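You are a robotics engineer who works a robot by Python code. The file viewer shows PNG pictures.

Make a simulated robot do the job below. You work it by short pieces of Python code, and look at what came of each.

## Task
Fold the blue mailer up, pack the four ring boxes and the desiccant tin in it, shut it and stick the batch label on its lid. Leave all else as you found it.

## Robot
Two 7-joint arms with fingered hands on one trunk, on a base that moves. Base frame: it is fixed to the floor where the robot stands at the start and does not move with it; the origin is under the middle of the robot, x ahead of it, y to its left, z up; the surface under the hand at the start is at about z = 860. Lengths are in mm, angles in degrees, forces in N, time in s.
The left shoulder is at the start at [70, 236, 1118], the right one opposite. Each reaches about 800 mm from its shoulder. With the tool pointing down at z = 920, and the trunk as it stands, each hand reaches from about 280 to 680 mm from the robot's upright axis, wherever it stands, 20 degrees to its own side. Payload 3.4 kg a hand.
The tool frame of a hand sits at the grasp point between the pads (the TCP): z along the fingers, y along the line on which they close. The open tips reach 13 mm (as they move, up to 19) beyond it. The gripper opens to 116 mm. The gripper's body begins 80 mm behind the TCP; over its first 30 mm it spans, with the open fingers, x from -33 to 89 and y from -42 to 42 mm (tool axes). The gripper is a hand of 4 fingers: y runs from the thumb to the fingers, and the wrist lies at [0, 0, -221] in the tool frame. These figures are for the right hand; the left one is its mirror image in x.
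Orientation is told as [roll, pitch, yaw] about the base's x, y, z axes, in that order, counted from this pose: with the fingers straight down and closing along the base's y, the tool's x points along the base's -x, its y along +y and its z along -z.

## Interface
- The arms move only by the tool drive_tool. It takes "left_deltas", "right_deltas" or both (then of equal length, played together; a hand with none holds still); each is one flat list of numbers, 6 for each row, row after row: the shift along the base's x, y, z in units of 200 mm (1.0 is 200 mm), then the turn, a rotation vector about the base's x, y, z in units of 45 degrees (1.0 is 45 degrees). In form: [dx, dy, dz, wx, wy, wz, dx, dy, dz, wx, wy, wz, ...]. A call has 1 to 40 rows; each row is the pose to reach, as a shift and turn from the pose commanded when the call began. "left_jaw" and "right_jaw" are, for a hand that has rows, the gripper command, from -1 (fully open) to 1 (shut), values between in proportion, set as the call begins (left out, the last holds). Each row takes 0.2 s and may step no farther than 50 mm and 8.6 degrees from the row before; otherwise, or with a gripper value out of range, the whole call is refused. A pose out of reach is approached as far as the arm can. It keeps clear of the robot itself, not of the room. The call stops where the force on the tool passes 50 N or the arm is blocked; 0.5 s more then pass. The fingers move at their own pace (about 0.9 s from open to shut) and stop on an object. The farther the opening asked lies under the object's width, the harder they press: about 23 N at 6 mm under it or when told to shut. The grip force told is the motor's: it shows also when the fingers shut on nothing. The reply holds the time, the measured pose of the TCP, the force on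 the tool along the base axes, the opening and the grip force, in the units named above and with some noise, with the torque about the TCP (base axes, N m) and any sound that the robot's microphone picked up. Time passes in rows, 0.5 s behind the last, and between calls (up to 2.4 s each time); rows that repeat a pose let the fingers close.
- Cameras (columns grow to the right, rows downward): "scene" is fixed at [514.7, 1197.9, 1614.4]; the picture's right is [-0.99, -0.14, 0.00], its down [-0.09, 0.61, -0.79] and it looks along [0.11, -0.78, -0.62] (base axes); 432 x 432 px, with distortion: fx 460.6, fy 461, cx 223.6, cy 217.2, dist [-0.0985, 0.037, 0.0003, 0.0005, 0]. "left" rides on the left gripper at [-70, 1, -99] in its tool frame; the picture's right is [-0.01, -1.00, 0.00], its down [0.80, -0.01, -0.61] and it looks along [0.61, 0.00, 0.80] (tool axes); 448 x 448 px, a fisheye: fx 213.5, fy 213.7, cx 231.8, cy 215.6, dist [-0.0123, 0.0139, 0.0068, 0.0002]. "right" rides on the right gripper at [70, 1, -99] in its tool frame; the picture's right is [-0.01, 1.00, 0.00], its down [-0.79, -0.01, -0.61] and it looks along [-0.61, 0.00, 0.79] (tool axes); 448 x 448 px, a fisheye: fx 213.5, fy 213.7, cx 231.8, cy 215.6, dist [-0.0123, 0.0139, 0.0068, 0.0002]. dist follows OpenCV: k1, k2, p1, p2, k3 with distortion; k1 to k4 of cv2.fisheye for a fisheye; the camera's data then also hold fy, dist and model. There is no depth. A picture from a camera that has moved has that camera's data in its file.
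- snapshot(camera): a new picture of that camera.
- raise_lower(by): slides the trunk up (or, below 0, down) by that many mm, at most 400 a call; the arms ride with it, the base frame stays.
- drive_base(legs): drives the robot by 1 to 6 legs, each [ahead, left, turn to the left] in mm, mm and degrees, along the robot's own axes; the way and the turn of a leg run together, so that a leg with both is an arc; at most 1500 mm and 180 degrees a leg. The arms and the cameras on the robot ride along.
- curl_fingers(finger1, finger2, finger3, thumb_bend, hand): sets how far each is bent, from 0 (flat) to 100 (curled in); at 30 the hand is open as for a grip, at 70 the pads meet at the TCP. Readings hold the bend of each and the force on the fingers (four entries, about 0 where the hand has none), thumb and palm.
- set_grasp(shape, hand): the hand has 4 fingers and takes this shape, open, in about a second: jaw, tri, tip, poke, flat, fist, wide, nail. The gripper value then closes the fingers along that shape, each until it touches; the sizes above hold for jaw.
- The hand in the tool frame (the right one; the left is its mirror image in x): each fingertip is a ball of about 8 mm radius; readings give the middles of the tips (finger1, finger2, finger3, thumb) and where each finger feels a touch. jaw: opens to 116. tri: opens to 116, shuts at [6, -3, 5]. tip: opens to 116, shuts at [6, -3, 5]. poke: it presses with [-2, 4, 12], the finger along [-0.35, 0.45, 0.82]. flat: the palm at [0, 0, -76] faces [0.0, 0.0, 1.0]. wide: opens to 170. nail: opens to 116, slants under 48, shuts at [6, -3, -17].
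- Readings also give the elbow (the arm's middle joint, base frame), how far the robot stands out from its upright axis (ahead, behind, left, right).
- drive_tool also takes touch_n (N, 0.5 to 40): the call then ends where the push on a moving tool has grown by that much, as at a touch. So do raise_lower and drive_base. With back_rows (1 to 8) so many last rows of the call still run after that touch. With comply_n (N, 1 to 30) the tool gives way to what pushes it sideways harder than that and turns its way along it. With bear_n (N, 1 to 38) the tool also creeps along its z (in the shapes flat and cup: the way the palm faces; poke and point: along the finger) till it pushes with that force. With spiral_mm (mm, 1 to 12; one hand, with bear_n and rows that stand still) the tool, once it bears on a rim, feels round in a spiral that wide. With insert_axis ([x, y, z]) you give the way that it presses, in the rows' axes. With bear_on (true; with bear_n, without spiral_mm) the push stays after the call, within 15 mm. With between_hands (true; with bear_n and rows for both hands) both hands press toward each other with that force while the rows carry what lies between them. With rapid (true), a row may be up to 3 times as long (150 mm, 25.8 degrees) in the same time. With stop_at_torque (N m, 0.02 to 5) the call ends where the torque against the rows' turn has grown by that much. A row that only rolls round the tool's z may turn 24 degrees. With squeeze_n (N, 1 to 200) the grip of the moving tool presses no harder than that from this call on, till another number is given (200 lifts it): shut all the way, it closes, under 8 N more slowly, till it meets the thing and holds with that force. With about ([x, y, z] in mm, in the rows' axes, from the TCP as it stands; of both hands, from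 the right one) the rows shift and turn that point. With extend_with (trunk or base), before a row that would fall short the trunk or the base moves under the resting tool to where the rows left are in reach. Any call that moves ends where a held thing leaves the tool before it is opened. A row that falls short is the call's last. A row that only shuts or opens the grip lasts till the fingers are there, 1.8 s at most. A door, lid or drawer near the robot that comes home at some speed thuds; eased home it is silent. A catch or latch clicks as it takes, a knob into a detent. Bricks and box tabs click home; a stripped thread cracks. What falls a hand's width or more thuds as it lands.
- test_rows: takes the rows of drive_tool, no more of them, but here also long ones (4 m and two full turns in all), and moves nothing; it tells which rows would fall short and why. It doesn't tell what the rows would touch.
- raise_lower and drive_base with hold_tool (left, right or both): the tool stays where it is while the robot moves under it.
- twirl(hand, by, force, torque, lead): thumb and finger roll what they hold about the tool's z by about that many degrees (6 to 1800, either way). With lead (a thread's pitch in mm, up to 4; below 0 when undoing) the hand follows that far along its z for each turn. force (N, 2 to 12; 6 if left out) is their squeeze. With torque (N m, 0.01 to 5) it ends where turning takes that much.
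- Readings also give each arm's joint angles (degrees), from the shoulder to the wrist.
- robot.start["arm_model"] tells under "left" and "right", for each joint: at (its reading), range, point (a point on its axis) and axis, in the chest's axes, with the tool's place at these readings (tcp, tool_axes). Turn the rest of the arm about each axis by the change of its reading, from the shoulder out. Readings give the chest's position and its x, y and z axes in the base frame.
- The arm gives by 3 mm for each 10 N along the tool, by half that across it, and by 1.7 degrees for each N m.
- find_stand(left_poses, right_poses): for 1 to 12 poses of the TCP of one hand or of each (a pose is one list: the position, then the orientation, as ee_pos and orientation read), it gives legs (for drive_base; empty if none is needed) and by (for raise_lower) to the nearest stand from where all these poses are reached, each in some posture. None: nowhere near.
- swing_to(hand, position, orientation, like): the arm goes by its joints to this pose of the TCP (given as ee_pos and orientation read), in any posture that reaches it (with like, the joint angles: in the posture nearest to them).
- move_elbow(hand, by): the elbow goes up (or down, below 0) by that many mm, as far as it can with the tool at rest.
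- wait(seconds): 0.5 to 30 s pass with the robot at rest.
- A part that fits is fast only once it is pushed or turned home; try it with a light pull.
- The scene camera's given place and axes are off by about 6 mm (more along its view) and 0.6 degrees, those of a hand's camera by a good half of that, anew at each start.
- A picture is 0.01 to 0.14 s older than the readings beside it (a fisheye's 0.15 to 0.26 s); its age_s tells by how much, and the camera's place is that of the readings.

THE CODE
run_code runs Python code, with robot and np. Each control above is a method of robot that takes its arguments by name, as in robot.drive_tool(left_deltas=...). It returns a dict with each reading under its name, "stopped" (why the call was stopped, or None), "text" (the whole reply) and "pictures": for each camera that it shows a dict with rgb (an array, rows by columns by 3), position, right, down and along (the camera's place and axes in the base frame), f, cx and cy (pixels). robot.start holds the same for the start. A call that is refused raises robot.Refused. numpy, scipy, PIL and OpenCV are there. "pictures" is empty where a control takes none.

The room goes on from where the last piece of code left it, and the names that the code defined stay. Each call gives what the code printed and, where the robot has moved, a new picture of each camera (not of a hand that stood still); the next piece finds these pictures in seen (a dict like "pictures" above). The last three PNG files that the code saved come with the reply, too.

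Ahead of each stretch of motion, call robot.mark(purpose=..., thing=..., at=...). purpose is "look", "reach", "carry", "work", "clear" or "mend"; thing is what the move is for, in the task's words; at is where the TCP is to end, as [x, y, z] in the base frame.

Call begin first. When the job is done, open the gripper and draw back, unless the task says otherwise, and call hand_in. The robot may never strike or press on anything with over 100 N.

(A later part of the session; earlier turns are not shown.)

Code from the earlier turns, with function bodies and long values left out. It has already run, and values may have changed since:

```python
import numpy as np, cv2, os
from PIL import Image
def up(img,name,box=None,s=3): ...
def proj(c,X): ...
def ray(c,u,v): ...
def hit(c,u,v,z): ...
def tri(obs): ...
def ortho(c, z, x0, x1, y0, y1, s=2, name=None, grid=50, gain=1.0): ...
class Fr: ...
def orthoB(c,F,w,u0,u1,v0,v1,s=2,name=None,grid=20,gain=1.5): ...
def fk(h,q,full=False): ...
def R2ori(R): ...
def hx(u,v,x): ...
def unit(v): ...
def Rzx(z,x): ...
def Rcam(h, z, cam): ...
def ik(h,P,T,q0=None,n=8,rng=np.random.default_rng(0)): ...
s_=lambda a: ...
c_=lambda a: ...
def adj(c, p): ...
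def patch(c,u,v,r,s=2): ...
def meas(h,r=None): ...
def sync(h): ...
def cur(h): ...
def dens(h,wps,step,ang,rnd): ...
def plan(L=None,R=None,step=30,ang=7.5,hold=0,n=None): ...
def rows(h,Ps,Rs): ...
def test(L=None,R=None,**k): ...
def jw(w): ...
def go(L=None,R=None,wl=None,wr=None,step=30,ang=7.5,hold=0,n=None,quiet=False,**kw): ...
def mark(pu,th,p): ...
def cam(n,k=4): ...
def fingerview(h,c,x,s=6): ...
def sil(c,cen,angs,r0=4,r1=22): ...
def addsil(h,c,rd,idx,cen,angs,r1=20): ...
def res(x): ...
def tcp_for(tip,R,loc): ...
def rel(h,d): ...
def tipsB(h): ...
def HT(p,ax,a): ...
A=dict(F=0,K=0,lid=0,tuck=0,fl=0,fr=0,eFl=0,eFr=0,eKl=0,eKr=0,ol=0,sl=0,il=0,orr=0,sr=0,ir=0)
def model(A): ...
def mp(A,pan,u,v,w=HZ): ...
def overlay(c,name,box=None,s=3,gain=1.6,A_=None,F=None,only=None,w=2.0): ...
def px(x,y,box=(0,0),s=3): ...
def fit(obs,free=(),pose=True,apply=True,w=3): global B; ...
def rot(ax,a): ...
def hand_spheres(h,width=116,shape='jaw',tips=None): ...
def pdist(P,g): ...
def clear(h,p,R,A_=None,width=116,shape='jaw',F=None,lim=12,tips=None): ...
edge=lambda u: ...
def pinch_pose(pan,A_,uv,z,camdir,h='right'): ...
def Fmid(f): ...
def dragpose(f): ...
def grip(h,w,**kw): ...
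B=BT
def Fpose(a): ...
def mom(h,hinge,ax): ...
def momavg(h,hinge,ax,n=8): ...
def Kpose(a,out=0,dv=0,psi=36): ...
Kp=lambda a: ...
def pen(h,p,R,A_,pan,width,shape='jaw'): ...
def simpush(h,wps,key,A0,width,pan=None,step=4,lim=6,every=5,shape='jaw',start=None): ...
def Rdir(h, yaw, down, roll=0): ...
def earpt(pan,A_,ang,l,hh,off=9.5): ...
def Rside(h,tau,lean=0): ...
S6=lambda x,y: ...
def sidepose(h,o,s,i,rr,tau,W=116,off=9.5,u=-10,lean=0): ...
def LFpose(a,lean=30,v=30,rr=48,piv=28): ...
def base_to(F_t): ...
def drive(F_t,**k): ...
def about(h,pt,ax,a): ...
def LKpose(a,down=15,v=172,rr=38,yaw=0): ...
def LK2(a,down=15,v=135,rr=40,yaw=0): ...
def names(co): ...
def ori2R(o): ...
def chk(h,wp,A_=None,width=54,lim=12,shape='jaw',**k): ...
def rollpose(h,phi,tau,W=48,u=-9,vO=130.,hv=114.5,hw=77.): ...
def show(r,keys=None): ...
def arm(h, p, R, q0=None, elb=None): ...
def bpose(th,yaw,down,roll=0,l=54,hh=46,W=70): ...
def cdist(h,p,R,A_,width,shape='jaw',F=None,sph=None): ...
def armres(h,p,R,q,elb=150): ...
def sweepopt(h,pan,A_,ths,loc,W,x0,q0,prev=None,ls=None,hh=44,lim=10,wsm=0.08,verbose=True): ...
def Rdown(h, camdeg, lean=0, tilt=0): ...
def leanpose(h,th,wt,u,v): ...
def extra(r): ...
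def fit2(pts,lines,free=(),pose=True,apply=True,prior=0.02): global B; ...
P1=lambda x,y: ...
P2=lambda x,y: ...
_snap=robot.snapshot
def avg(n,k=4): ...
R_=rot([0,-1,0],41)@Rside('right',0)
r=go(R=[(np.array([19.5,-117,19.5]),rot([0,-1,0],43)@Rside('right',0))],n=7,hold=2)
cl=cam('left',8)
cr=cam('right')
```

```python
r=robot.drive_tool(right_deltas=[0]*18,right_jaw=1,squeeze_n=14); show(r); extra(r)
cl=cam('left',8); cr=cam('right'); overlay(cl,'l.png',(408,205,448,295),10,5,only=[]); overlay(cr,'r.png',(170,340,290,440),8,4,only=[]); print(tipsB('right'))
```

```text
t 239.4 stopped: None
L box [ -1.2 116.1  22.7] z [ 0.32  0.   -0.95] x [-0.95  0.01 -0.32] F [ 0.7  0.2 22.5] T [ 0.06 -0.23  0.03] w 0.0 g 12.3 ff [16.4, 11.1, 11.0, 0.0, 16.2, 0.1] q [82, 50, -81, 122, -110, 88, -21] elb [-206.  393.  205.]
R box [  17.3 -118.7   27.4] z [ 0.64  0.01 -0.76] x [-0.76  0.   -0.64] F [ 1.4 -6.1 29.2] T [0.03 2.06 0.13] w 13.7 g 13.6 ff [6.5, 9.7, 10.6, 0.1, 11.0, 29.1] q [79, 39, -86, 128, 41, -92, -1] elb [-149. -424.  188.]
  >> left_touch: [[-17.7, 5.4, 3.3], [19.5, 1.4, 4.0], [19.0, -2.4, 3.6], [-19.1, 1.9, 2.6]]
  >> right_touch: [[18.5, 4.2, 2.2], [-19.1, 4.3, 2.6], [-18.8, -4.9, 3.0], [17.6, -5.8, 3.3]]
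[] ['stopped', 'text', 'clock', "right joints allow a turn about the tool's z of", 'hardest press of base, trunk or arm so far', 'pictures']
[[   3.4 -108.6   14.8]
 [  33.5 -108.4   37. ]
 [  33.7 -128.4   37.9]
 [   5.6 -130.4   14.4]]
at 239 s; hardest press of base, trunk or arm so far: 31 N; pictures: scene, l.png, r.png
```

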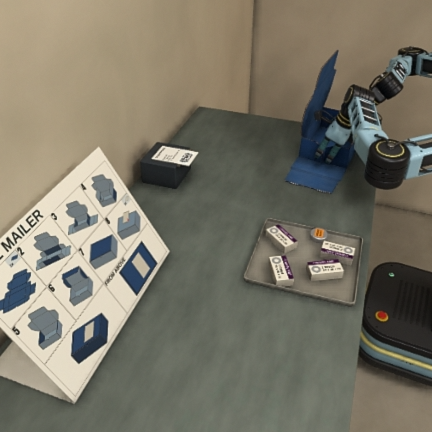

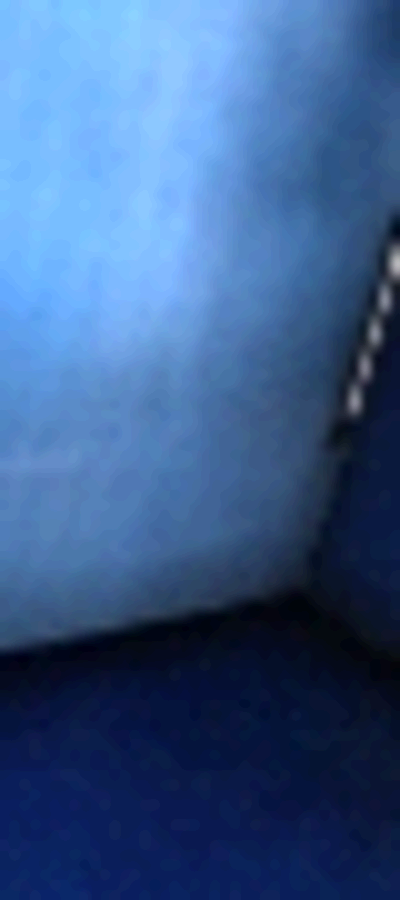

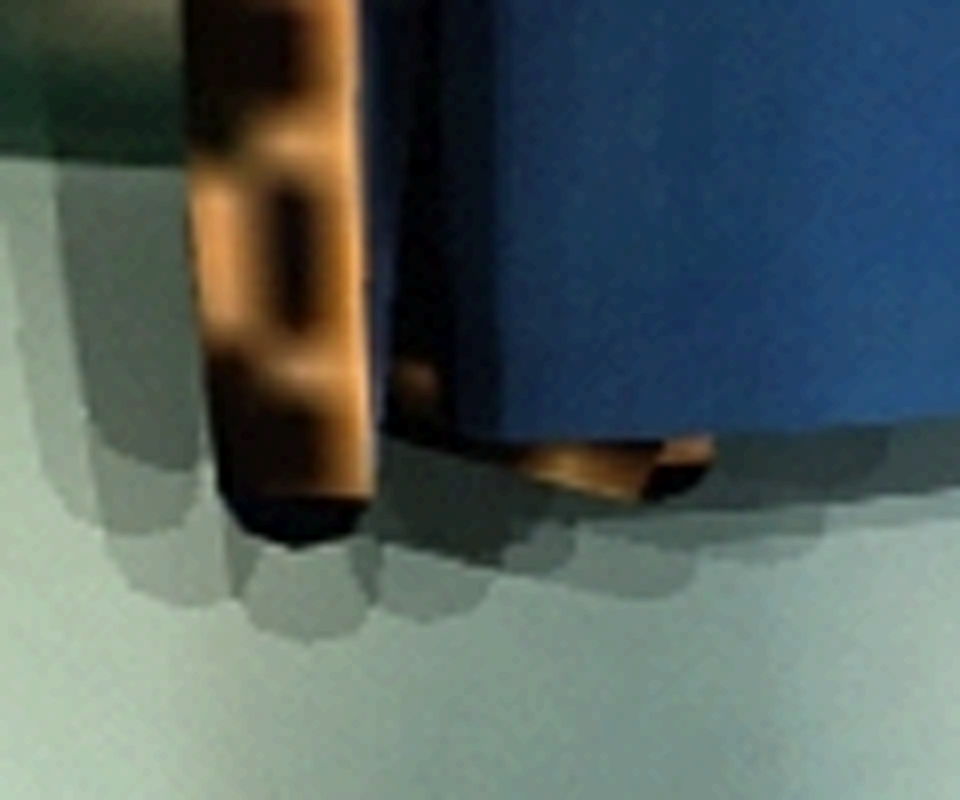

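```python
r=robot.drive_tool(right_deltas=[0]*6,right_jaw=1,squeeze_n=3); show(r); extra(r)
cr0=cam('right')
r=robot.drive_tool(left_deltas=[0,0,3/200,0,0,0]*2); show(r); extra(r)
cl=cam('left',8); cr=cam('right'); overlay(cl,'l.png',(408,205,448,295),10,5,only=[])
Image.fromarray(np.concatenate([overlay(c_i,None,(185,370,275,425),10,4,only=[]) for c_i in (cr0,cr)],0)).save('r.png')
```

```text
t 240.3 stopped: None
L box [ -1.2 116.1  22.7] z [ 0.32  0.   -0.95] x [-0.95  0.01 -0.32] F [ 1.2  0.1 21.6] T [ 0.05 -0.22 -0.02] w 0.0 g 11.0 ff [16.2, 11.2, 11.1, 0.0, 16.2, 0.0] q [82, 50, -81, 122, -110, 88, -21] elb [-206.  393.  205.]
R box [  17.  -118.3   27.5] z [ 0.65  0.01 -0.76] x [-0.76  0.   -0.65] F [ 1.4 -6.5 30.3] T [0.07 1.98 0.23] w 13.9 g 3.8 ff [0.1, 2.1, 2.7, 0.0, 3.2, 26.7] q [79, 39, -86, 128, 41, -92, -1] elb [-149. -424.  188.]
  >> left_touch: [[-17.8, 4.9, 3.9], [18.4, 1.1, 4.9], [18.6, -1.2, 4.4], [-18.8, 2.1, 2.8]]
  >> right_touch: [-, [-18.7, 3.8, 2.9], [-18.8, -4.7, 4.1], [17.7, -5.9, 4.3]]
[] ['stopped', 'text', 'clock', "right joints allow a turn about the tool's z of", 'hardest press of base, trunk or arm so far', 'pictures']
t 241.1 stopped: None
L box [ -1.1 115.9  23. ] z [ 0.32  0.   -0.95] x [-0.95  0.01 -0.32] F [ 0.3  1.  15.6] T [ 0.05 -0.26  0.04] w 0.0 g 12.1 ff [15.6, 10.7, 10.6, 0.0, 15.4, 0.0] q [82, 50, -81, 122, -110, 88, -21] elb [-204.  391.  209.]
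R box [  17.5 -117.7   28.3] z [ 0.65  0.01 -0.76] x [-0.76  0.   -0.65] F [-0.3 -6.6 28.9] T [0.14 1.97 0.22] w 13.9 g 2.5 ff [0.0, 0.8, 2.0, 0.0, 2.0, 26.6] q [79, 39, -86, 129, 41, -92, -1] elb [-151. -422.  189.]
  >> left_touch: [[-18.6, 5.4, 3.8], [18.6, 1.3, 3.1], [18.7, -2.0, 3.5], [-19.6, 1.6, 2.6]]
  >> right_touch: [-, [-18.8, 4.4, 2.2], [-19.3, -6.7, 4.4], [18.4, -6.5, 3.5]]
[] ['stopped', 'text', 'clock', "left joints allow a turn about the tool's z of", 'hardest press of base, trunk or arm so far', 'pictures']
at 241 s; hardest press of base, trunk or arm so far: 31 N; pictures: scene, l.png, r.png
```

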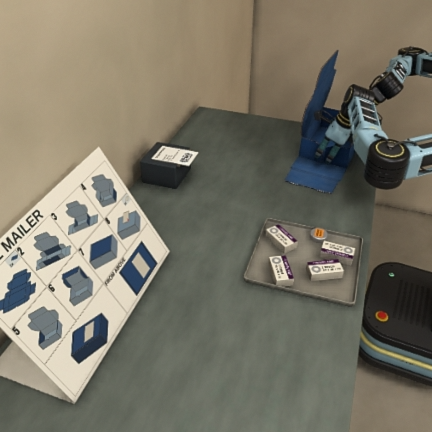

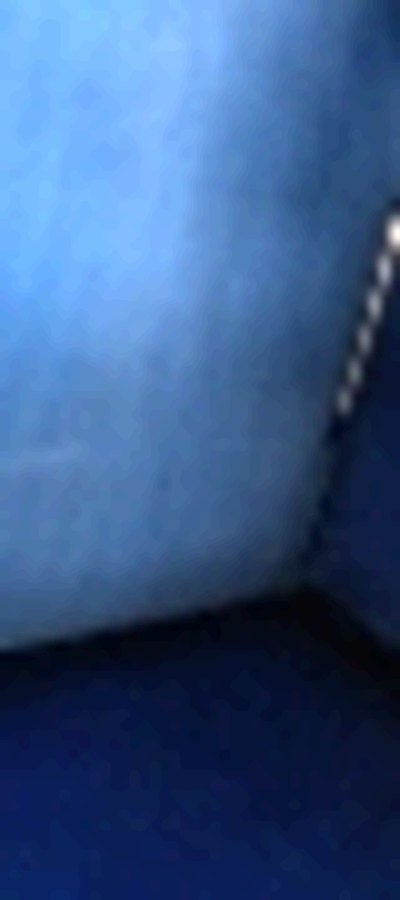

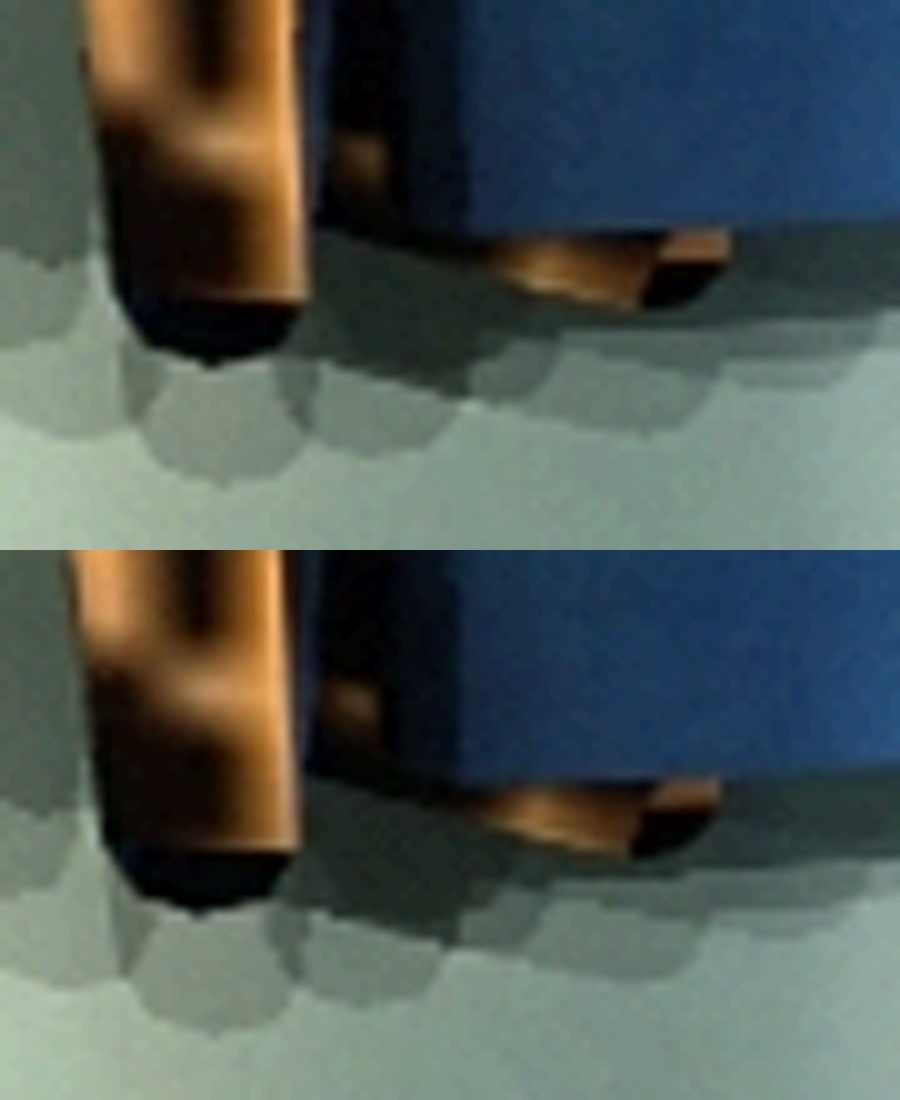

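```python
crA=cr
r=robot.drive_tool(right_deltas=[0,0,5/200,0,0,0, 0,0,10.5/200,0,0,0],left_deltas=[0,0,3/200,0,0,0, 0,0,6.5/200,0,0,0]); show(r); extra(r)
cl=cam('left',8); cr=cam('right',6); overlay(cl,'l.png',(408,205,448,295),10,5,only=[])
overlay(cr,'r.png',(185,330,275,425),10,4,only=[]); print(B.b(cr['position']),B.b(crA['position']))
```

```text
t 242.2 stopped: None
L box [ -1.5 116.8  24.6] z [ 0.31  0.   -0.95] x [-0.95  0.01 -0.31] F [-1.4  0.3  4.6] T [ 0.03 -0.04  0.02] w 0.0 g 12.5 ff [12.5, 10.8, 10.8, 0.0, 12.2, 0.0] q [82, 50, -81, 122, -109, 89, -22] elb [-200.  391.  208.]
R box [  17.7 -116.4   31.6] z [ 0.67  0.01 -0.75] x [-0.75 -0.   -0.67] F [-1.8 -3.9  8.1] T [0.14 0.69 0.12] w 13.7 g 2.8 ff [0.0, 0.6, 1.5, 0.0, 1.4, 9.4] q [79, 39, -87, 130, 40, -92, -1] elb [-152. -424.  190.]
  >> left_touch: [[-18.0, 5.2, 3.7], [19.8, 0.8, 3.8], [19.4, -1.7, 4.5], [-18.8, 1.6, 4.3]]
  >> right_touch: [-, [-19.5, 4.2, 3.8], [-18.0, -6.4, 3.6], [17.8, -6.2, 3.9]]
[] ['stopped', 'text', 'clock', "left joints allow a turn about the tool's z of", "right joints allow a turn about the tool's z of", 'hardest press of base, trunk or arm so far', 'pictures']
[-106.32029545 -115.51120194   54.78201672] [-106.93478702 -117.13612932   55.87377268]
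at 242 s; hardest press of base, trunk or arm so far: 31 N; pictures: scene, l.png, r.png
```

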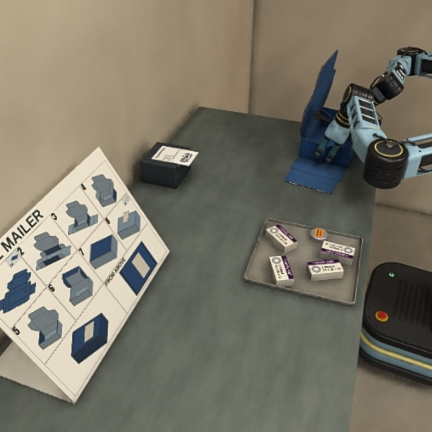

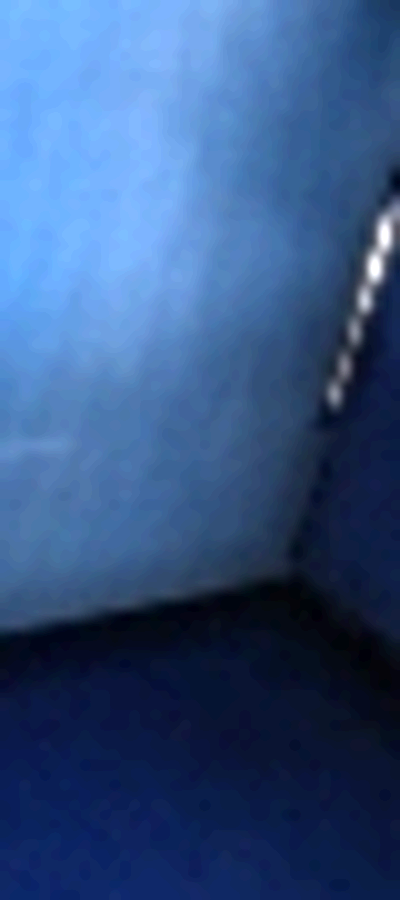

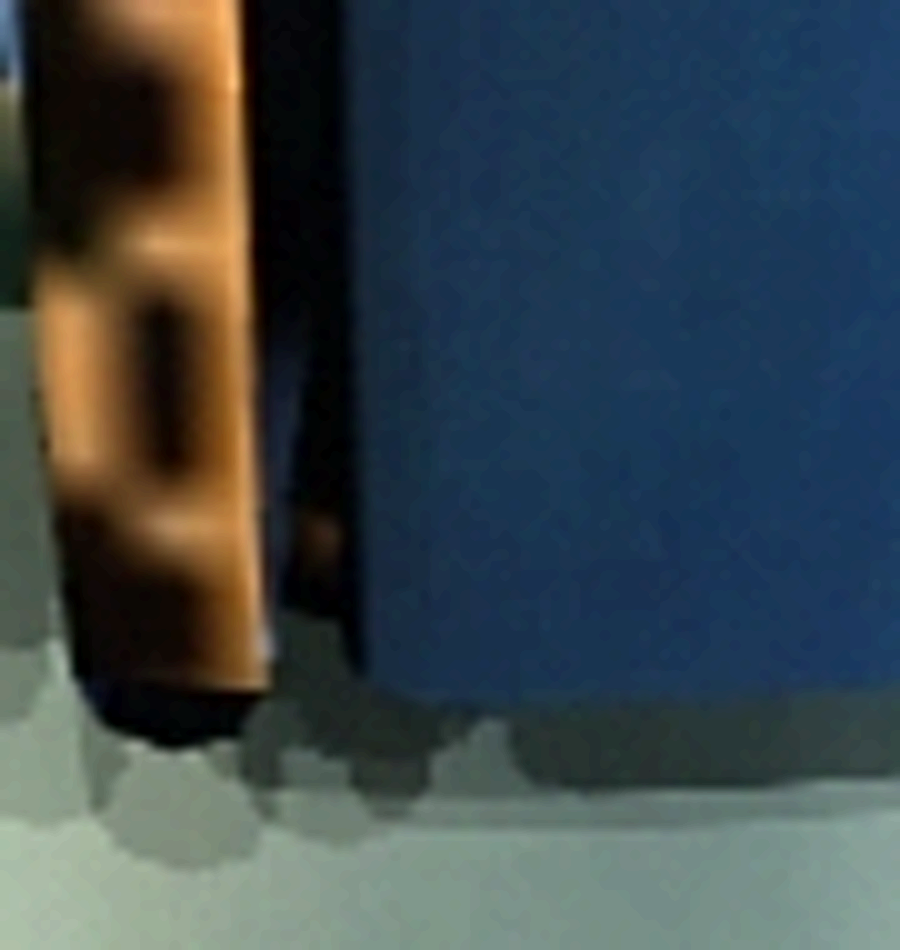

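```python
dz=[-1,-3,-5,-7,-9,-11,-12.5,-12.5]
r=robot.drive_tool(right_deltas=[x_ for d_ in dz for x_ in (0,0,d_/200,0,0,0)],right_jaw=1,squeeze_n=7); show(r); extra(r)
cl=cam('left',8); cr=cam('right',6); overlay(cl,'l.png',(408,205,448,295),10,5,only=[])
overlay(cr,'r.png',(185,330,275,425),10,4,only=[])
```

```text
t 243.8 stopped: None
L box [ -1.7 116.8  24.6] z [ 0.31  0.   -0.95] x [-0.95  0.01 -0.31] F [-0.3  0.1  4.7] T [ 0.   -0.04  0.02] w 0.0 g 11.6 ff [12.2, 11.0, 10.8, 0.0, 12.0, 0.0] q [82, 50, -81, 122, -109, 89, -22] elb [-201.  391.  207.]
R box [  18.6 -118.4   28.9] z [ 0.65  0.01 -0.76] x [-0.76  0.   -0.65] F [ 3.2 -7.5 38.4] T [0.03 1.93 0.13] w 10.9 g 7.1 ff [1.7, 5.0, 6.4, 0.0, 6.1, 26.4] q [79, 39, -86, 129, 40, -92, -1] elb [-153. -425.  185.]
  >> left_touch: [[-17.8, 5.4, 4.7], [19.8, 1.0, 3.4], [18.9, -2.2, 4.0], [-19.1, 2.1, 4.4]]
  >> right_touch: [[18.0, 4.0, 2.2], [-19.4, 3.8, 3.3], [-18.8, -4.4, 2.9], [18.2, -5.2, 3.9]]
[] ['stopped', 'text', 'clock', "right joints allow a turn about the tool's z of", 'hardest press of base, trunk or arm so far', 'pictures']
at 244 s; hardest press of base, trunk or arm so far: 31 N; pictures: scene, l.png, r.png
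```

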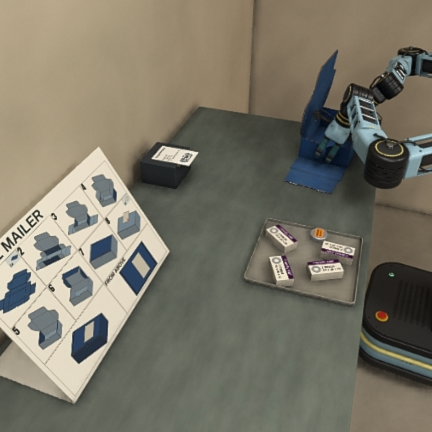

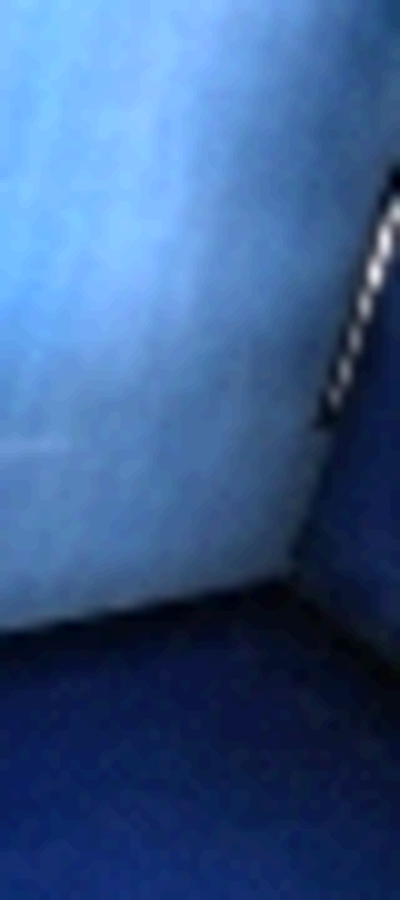

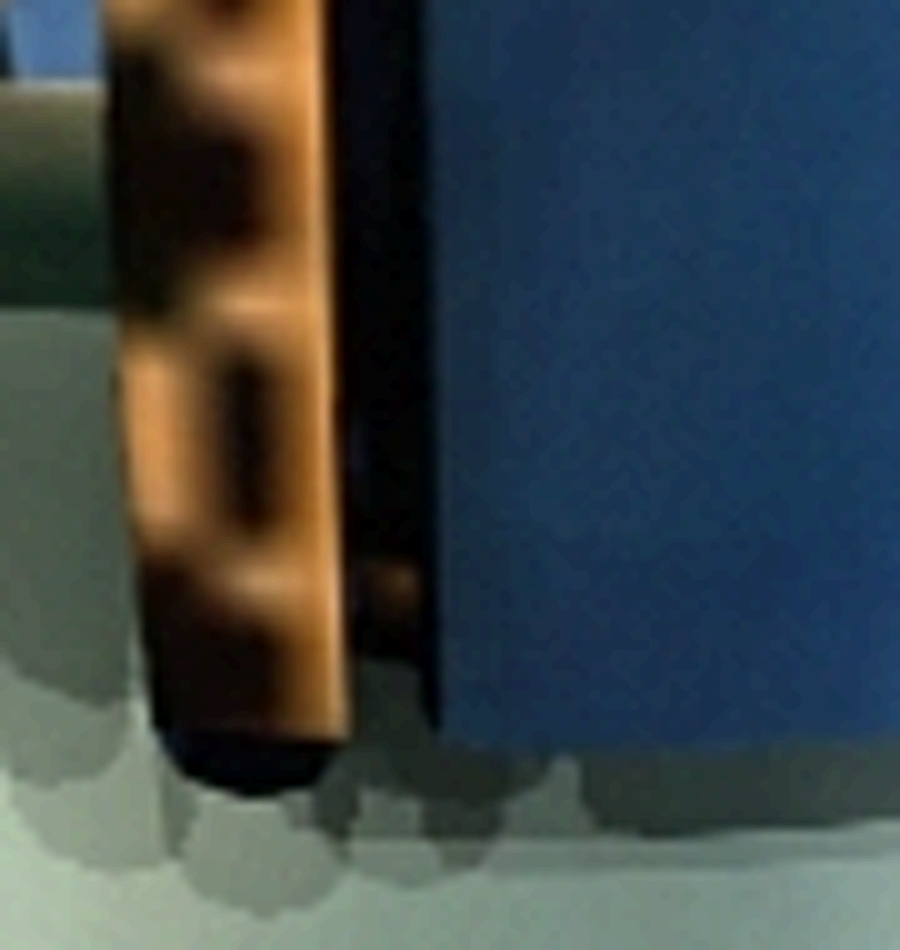

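```python
cl=cam('left',10); cs=cam('scene',10)
A.update(F=90,K=90)
overlay(cl,'l.png',(0,0,448,200),3,3.2,only=[]); overlay(cl,'l2.png',(0,180,448,380),3,3.2,only=[]); overlay(cs,'s.png',(280,40,380,200),6,1.8)
```

```text
at 244 s; hardest press of base, trunk or arm so far: 31 N; pictures: l.png, l2.png, s.png
```

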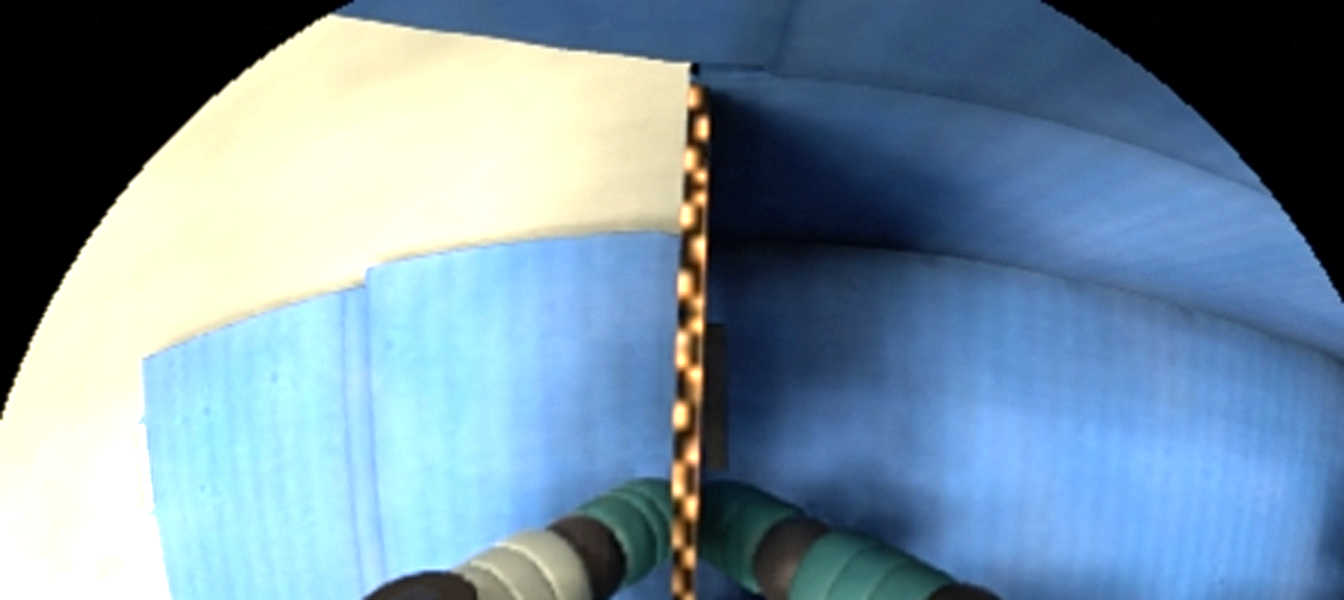

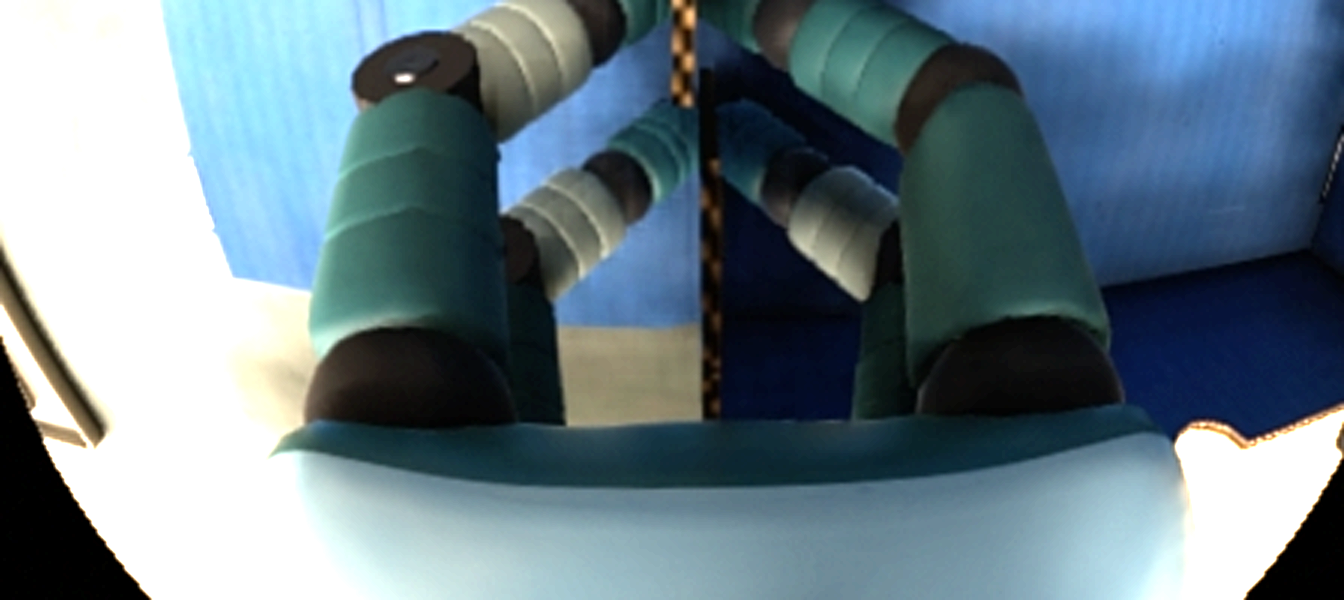

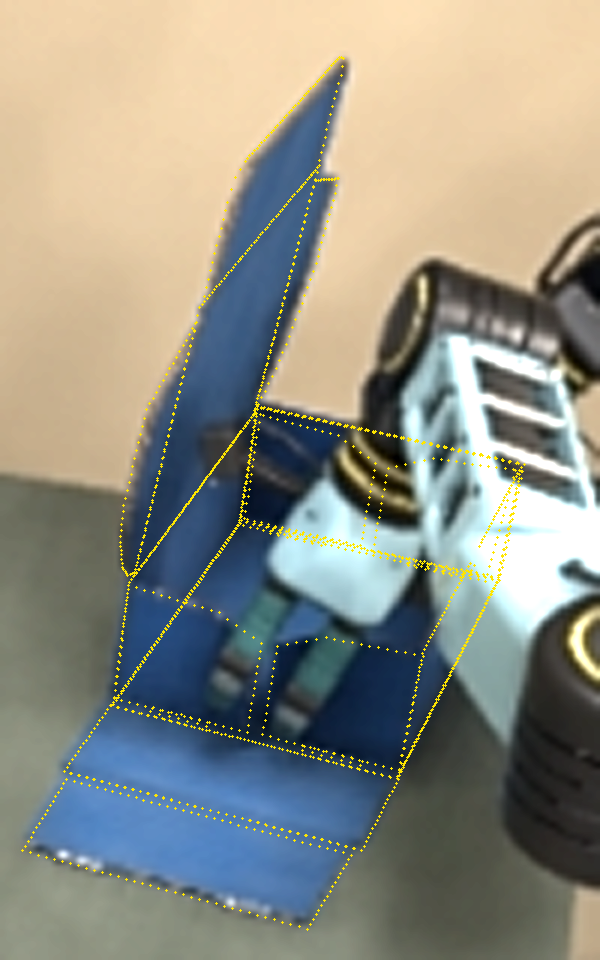

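```python
r=robot.drive_tool(right_deltas=[0,-1.2/200,0,0,0,0]*3,right_jaw=1,squeeze_n=200); show(r); extra(r)
cl0=cam('left',8)
r=robot.drive_tool(right_deltas=[0]*18,right_jaw=1,squeeze_n=3); show(r); extra(r)
cl=cam('left',8); cr=cam('right',6)
Image.fromarray(np.concatenate([overlay(c_i,None,(408,205,448,295),10,5,only=[]) for c_i in (cl0,cl)],1)).save('l.png')
overlay(cr,'r.png',(185,330,275,425),10,4,only=[])
```

```text
t 244.5 stopped: None
L box [ -1.8 116.9  24.6] z [ 0.31  0.   -0.95] x [-0.95  0.01 -0.31] F [ 1.9 -0.5  6.2] T [0.   0.   0.01] w 0.0 g 11.9 ff [12.2, 10.8, 10.9, 0.0, 12.1, 0.0] q [82, 50, -81, 122, -109, 89, -22] elb [-201.  391.  207.]
R box [  18.5 -118.5   26.9] z [ 0.65  0.01 -0.76] x [-0.76  0.   -0.65] F [ 2.7 -6.9 38.6] T [0.02 1.89 0.19] w 11.1 g 23.2 ff [15.3, 19.5, 20.0, 0.0, 20.0, 29.2] q [79, 40, -86, 129, 41, -92, -2] elb [-151. -423.  186.]
  >> left_touch: [[-18.3, 5.2, 4.4], [19.2, 0.5, 4.3], [18.8, -1.3, 4.3], [-18.8, 1.9, 4.2]]
  >> right_touch: [[19.4, 4.0, 1.1], [-19.3, 3.8, 3.5], [-19.0, -4.6, 3.0], [17.9, -4.7, 3.3]]
[] ['stopped', 'text', 'clock', "right joints allow a turn about the tool's z of", 'hardest press of base, trunk or arm so far', 'pictures']
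t 245.8 stopped: None
L box [ -1.8 116.9  24.7] z [ 0.31  0.   -0.95] x [-0.95  0.01 -0.31] F [1.6 0.9 5.5] T [ 0.   -0.01  0.03] w 0.0 g 12.1 ff [12.3, 11.0, 10.8, 0.1, 12.1, 0.0] q [82, 50, -81, 122, -109, 89, -22] elb [-201.  391.  207.]
R box [  17.2 -116.6   29. ] z [ 0.64  0.02 -0.77] x [-0.77  0.   -0.64] F [-0.2 -6.5 35.4] T [0.08 2.18 0.22] w 12.1 g 3.4 ff [0.0, 2.5, 2.9, 0.0, 3.4, 29.4] q [79, 40, -86, 129, 41, -92, -2] elb [-151. -423.  187.]
  >> left_touch: [[-18.7, 5.4, 3.5], [18.8, 1.0, 3.8], [18.8, -2.8, 4.3], [-19.3, 2.3, 4.2]]
  >> right_touch: [-, [-19.1, 4.1, 2.8], [-19.0, -5.1, 4.6], [18.2, -4.9, 4.4]]
[] ['stopped', 'text', 'clock', "right joints allow a turn about the tool's z of", 'hardest press of base, trunk or arm so far', 'pictures']
at 246 s; hardest press of base, trunk or arm so far: 31 N; pictures: scene, l.png, r.png
```

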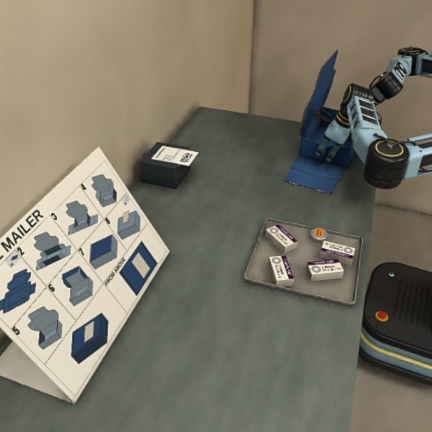

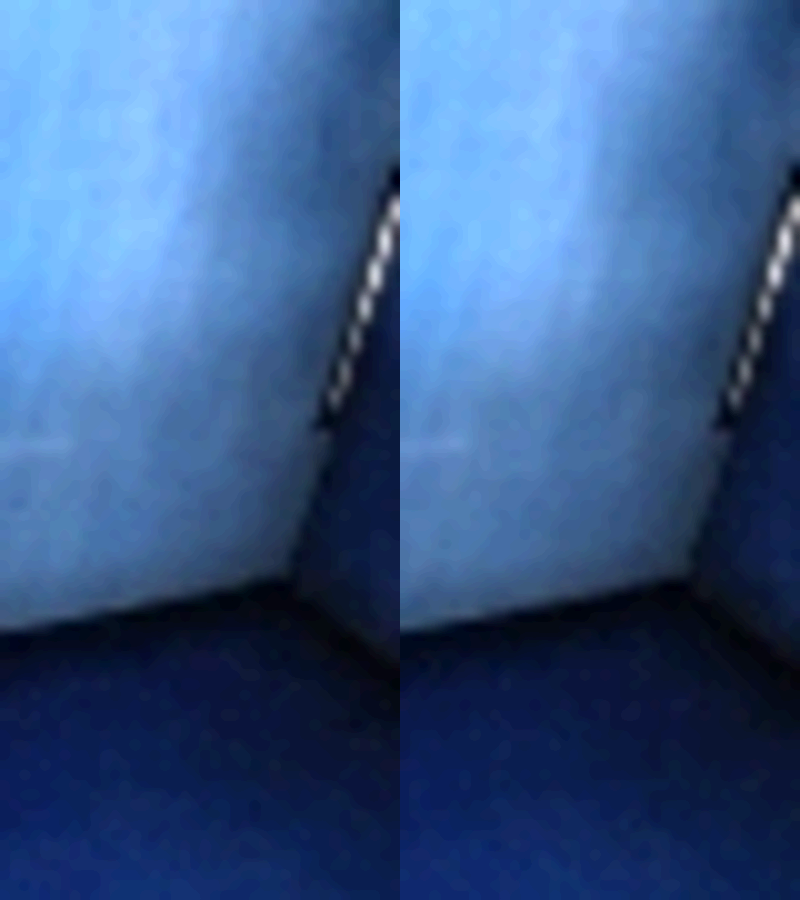

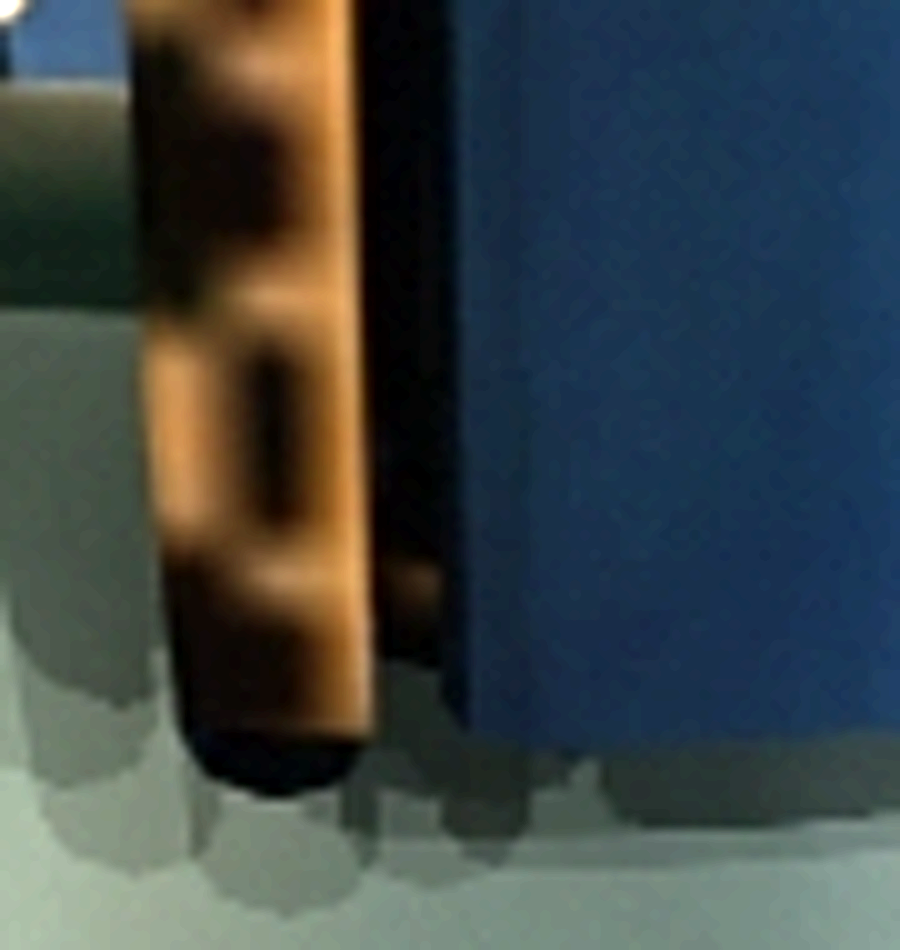

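```python
def rowsz(h,ds,**k):
    return robot.drive_tool(**{h+'_deltas':[x_ for d_ in ds for x_ in (d_[0]/200,d_[1]/200,d_[2]/200,0,0,0)]},**k)
def bv(d): return B.R@np.array(d,float)
def strip(k=8): return overlay(cam('left',k),None,(412,212,448,278),10,5,only=[])
r=rowsz('right',[bv([0,-0.7,9]),bv([0,-1.5,17.5])]); show(r)
r=grip('right',19); show(r); im0=strip()
r=rowsz('right',[bv([0,0,-z_]) for z_ in (3,6,9,12,13.5)]); show(r); extra(r); im1=strip()
Image.fromarray(np.concatenate([im0,im1],1)).save('l.png')
cr=cam('right',6); overlay(cr,'r.png',(185,330,275,425),10,4,only=[]); print(tipsB('right'))
```

```text
t 247.5 stopped: None
L box [ -0.7 117.7  25.1] z [ 0.31 -0.   -0.95] x [-0.95  0.01 -0.31] F [-1.3 -0.4  6.3] T [ 0.04 -0.02  0.04] w 0.0 g 12.1 ff [12.6, 10.6, 10.8, 0.0, 12.6, 0.1] q [83, 50, -81, 122, -109, 89, -22] elb [-201.  391.  211.]
R box [  20.7 -119.7   34.4] z [ 0.68  0.01 -0.74] x [-0.74 -0.   -0.68] F [-0.5  0.8 -0.2] T [-0.06  0.16  0.01] w 11.5 g 3.0 ff [0.1, 2.3, 0.6, 0.1, 1.0, 1.5] q [80, 40, -88, 130, 39, -92, 0] elb [-151. -425.  194.]
  >> left_touch: [[-17.9, 4.8, 3.8], [18.4, 0.6, 3.3], [19.6, -1.8, 4.2], [-18.9, 1.2, 3.9]]
  >> right_touch: [-, [-18.6, 6.2, 4.4], [-19.8, -3.9, 3.4], [19.1, -4.5, 4.4]]
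t 248.5 stopped: None
L box [ -0.7 117.7  25.1] z [ 0.31 -0.   -0.95] x [-0.95  0.01 -0.31] F [-0.7  0.6  7. ] T [ 0.05 -0.05  0.03] w 0.0 g 11.8 ff [13.0, 10.5, 10.4, 0.0, 12.8, 0.0] q [83, 50, -81, 122, -109, 89, -22] elb [-201.  391.  211.]
R box [  20.4 -119.9   34.9] z [ 0.68  0.01 -0.73] x [-0.73 -0.   -0.68] F [0.  0.3 1.5] T [0.04 0.08 0.  ] w 18.4 g 0.1 ff [0.6, 0.4, 0.0, 0.1, 0.1, 0.9] q [80, 40, -88, 130, 39, -92, 0] elb [-151. -425.  194.]
  >> left_touch: [[-17.6, 5.2, 4.1], [18.2, 0.8, 3.1], [19.5, -2.4, 3.5], [-17.7, 1.4, 4.0]]
  >> right_touch: [[18.6, 10.9, 4.4], -, -, -]
t 249.9 stopped: None
L box [ -0.8 117.6  25.1] z [ 0.31 -0.   -0.95] x [-0.95  0.01 -0.31] F [2.2 0.2 6. ] T [ 0.01 -0.01  0.02] w 0.0 g 12.1 ff [12.7, 10.5, 10.6, 0.0, 12.7, 0.0] q [82, 50, -81, 122, -109, 89, -22] elb [-205.  390.  211.]
R box [  17.7 -118.7   29.6] z [ 0.65  0.02 -0.76] x [-0.76 -0.   -0.65] F [ 0.4 -1.5 24.8] T [0.17 1.78 0.16] w 18.8 g 0.0 ff [0.8, 0.1, 0.0, 0.1, 0.0, 23.2] q [80, 40, -87, 130, 41, -91, -1] elb [-150. -428.  189.]
  >> left_touch: [[-17.6, 5.7, 4.5], [18.0, 1.2, 4.6], [19.2, -1.6, 4.9], [-17.8, 2.5, 3.5]]
  >> right_touch: [[18.1, 10.7, 3.0], -, -, -]
[] ['stopped', 'text', 'clock', "right joints allow a turn about the tool's z of", 'hardest press of base, trunk or arm so far', 'pictures']
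[[   4.2 -100.7   15.4]
 [  34.2 -101.3   38.9]
 [  34.8 -132.5   38.9]
 [   6.2 -133.3   14.4]]
at 250 s; hardest press of base, trunk or arm so far: 31 N; pictures: scene, right, l.png, r.png
```

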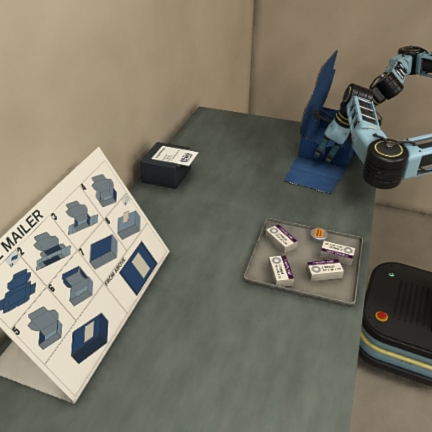

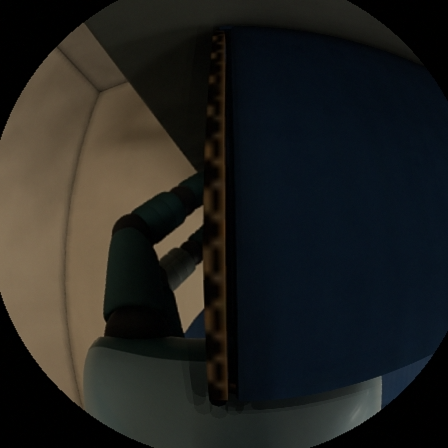

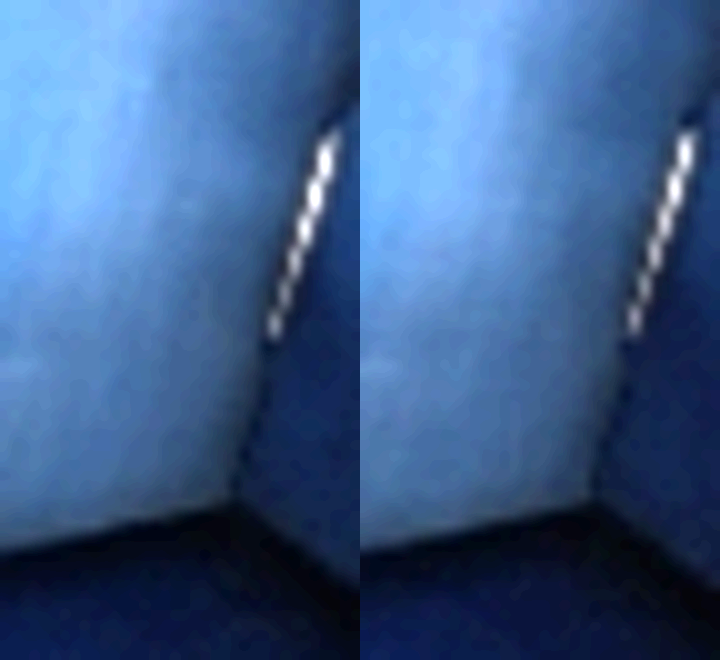

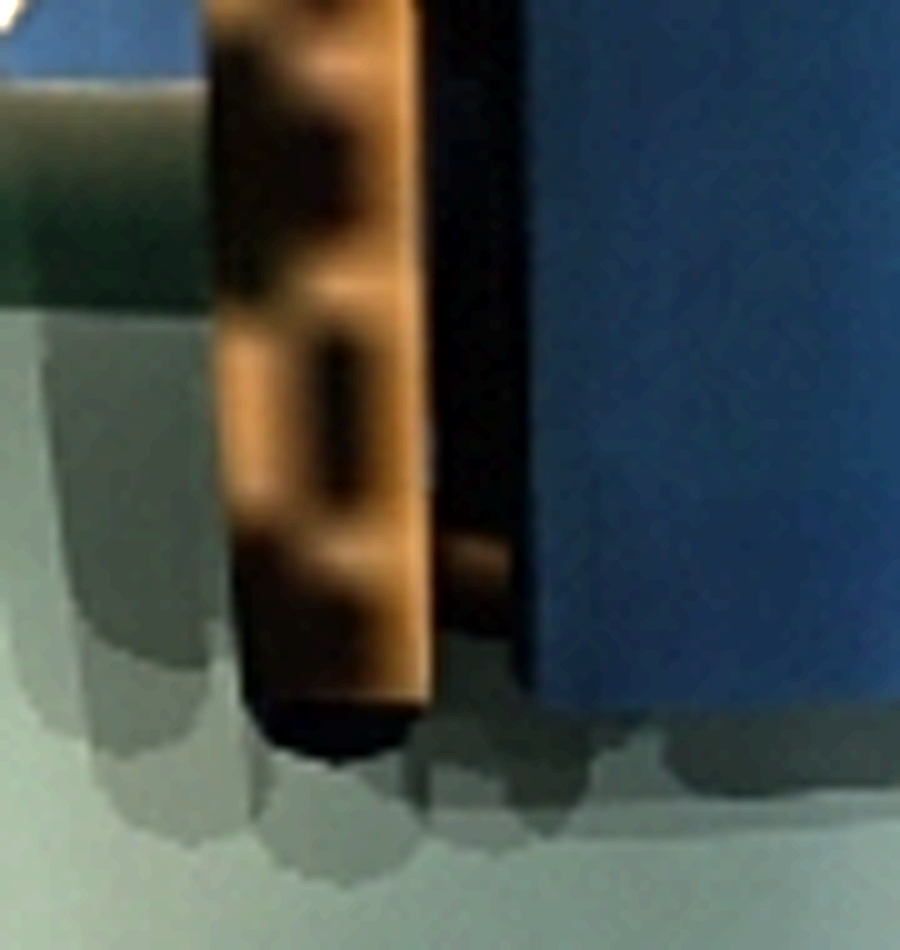

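```python
r=rowsz('right',[bv([0,0,0])]*4,right_jaw=1,squeeze_n=7.5); show(r); extra(r); im0=strip()
r=rowsz('right',[bv([0,0.3*z_/3,z_]) for z_ in (0.5,1,1.5,2,2.5,3,3.5,4)]); show(r); extra(r); im1=strip()
Image.fromarray(np.concatenate([im0,im1],1)).save('l.png')
print(tipsB('right'))
```

```text
t 251.3 stopped: None
L box [ -0.9 117.5  25.1] z [ 0.31 -0.   -0.95] x [-0.95  0.01 -0.31] F [1.7 1.  6.3] T [ 0.03 -0.02 -0.03] w 0.0 g 12.1 ff [13.2, 10.5, 10.4, 0.0, 13.2, 0.1] q [82, 50, -81, 122, -109, 89, -22] elb [-205.  390.  211.]
R box [  17.1 -119.4   28.3] z [ 0.65  0.02 -0.76] x [-0.76  0.   -0.65] F [ 0.8 -2.  22.7] T [0.08 1.83 0.14] w 8.9 g 7.4 ff [4.9, 6.7, 6.0, 0.1, 6.7, 24.0] q [80, 40, -87, 129, 41, -91, -1] elb [-150. -428.  189.]
  >> left_touch: [[-17.8, 5.5, 3.8], [18.8, 0.5, 3.8], [18.7, -2.5, 4.3], [-16.8, 2.7, 4.1]]
  >> right_touch: [[18.1, 10.1, 4.8], [-18.0, 9.7, 5.1], [-19.3, -3.9, 4.7], [19.0, -4.1, 4.9]]
[] ['stopped', 'text', 'clock', "right joints allow a turn about the tool's z of", 'hardest press of base, trunk or arm so far', 'pictures']
t 253.3 stopped: None
L box [ -0.9 117.1  24.9] z [ 0.31  0.   -0.95] x [-0.95  0.01 -0.31] F [-0.2  0.2  5.5] T [0.03 0.01 0.01] w 0.0 g 12.3 ff [13.6, 10.2, 10.2, 0.1, 13.4, 0.0] q [82, 50, -81, 122, -109, 89, -22] elb [-205.  390.  211.]
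R box [  17.3 -119.3   28.7] z [ 0.65  0.01 -0.76] x [-0.76 -0.   -0.65] F [-0.4 -4.3 13.7] T [0.05 1.48 0.17] w 8.6 g 7.1 ff [3.7, 5.8, 5.6, 0.0, 6.2, 19.9] q [80, 40, -87, 129, 41, -91, -1] elb [-151. -422.  188.]
  >> left_touch: [[-17.5, 4.6, 3.2], [18.0, 0.2, 4.3], [19.3, -1.4, 3.8], [-19.6, 1.9, 3.8]]
  >> right_touch: [[18.6, 9.7, 4.7], [-17.6, 9.7, 4.8], [-18.5, -3.9, 4.6], [18.8, -4.2, 4.4]]
[] ['stopped', 'text', 'clock', "right joints allow a turn about the tool's z of", 'hardest press of base, trunk or arm so far', 'pictures']
[[   4.5 -103.6   13.4]
 [  34.5 -104.7   38.4]
 [  35.1 -128.3   38.2]
 [   5.6 -128.3   13.4]]
at 253 s; hardest press of base, trunk or arm so far: 31 N; pictures: scene, right, l.png
```

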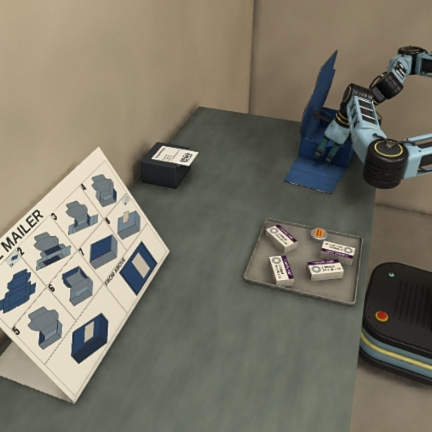

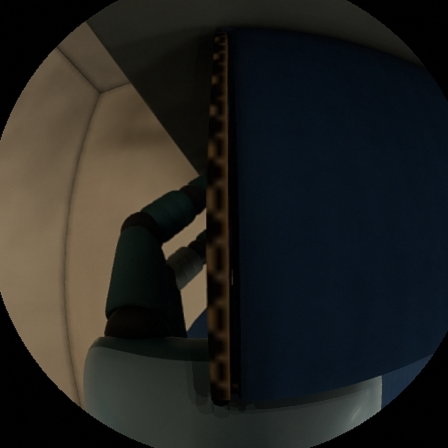

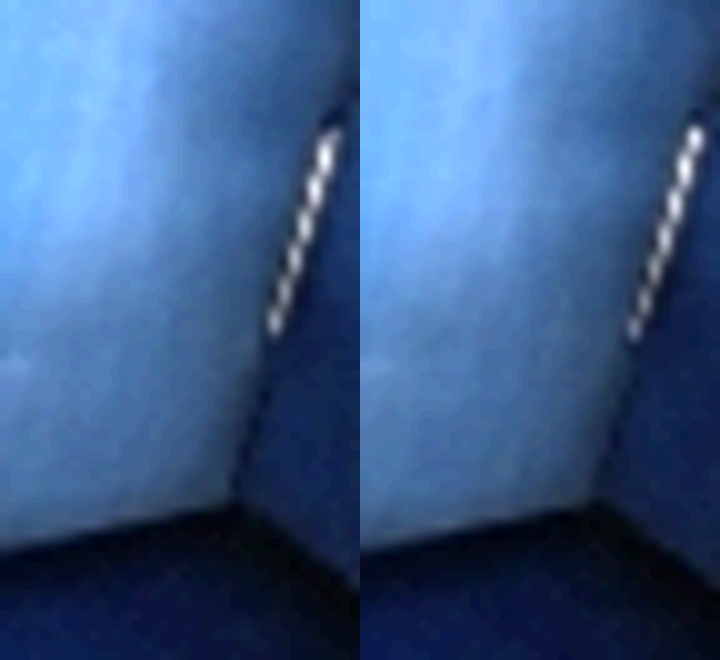

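```python
r=rowsz('right',[bv([0,0,z_]) for z_ in (0.4,0.8,1.2,1.6,2,2.4,2.8,3.2)]); show(r); extra(r); im1=strip()
Image.fromarray(np.concatenate([im0,im1],1)).save('l.png')
print(tipsB('right'))
```

```text
t 255.2 stopped: None
L box [ -0.9 117.5  24.9] z [ 0.31  0.   -0.95] x [-0.95  0.01 -0.31] F [0.2 0.6 5.6] T [0.03 0.01 0.01] w 0.0 g 11.7 ff [14.2, 10.2, 10.0, 0.0, 13.9, 0.0] q [82, 50, -81, 122, -109, 89, -22] elb [-202.  391.  207.]
R box [  18.4 -119.9   29.3] z [ 0.65  0.01 -0.76] x [-0.76 -0.   -0.65] F [-1.  -1.8  5.2] T [0.03 1.13 0.02] w 7.2 g 7.5 ff [2.3, 5.6, 4.4, 0.0, 5.1, 13.8] q [80, 40, -87, 130, 41, -92, -1] elb [-149. -424.  188.]
  >> left_touch: [[-19.2, 5.0, 4.0], [18.8, 1.3, 3.7], [18.9, -1.8, 4.2], [-19.6, 1.6, 2.6]]
  >> right_touch: [[19.2, 7.3, 2.3], [-19.5, 6.9, 5.2], [-18.6, -2.2, 3.4], [20.1, -2.4, 3.3]]
[] ['stopped', 'text', 'clock', "right joints allow a turn about the tool's z of", 'hardest press of base, trunk or arm so far', 'pictures']
[[   5.4 -107.3   14.5]
 [  35.6 -107.1   39.3]
 [  35.  -128.3   39.3]
 [   7.  -127.7   13.9]]
at 255 s; hardest press of base, trunk or arm so far: 31 N; pictures: scene, l.png
```

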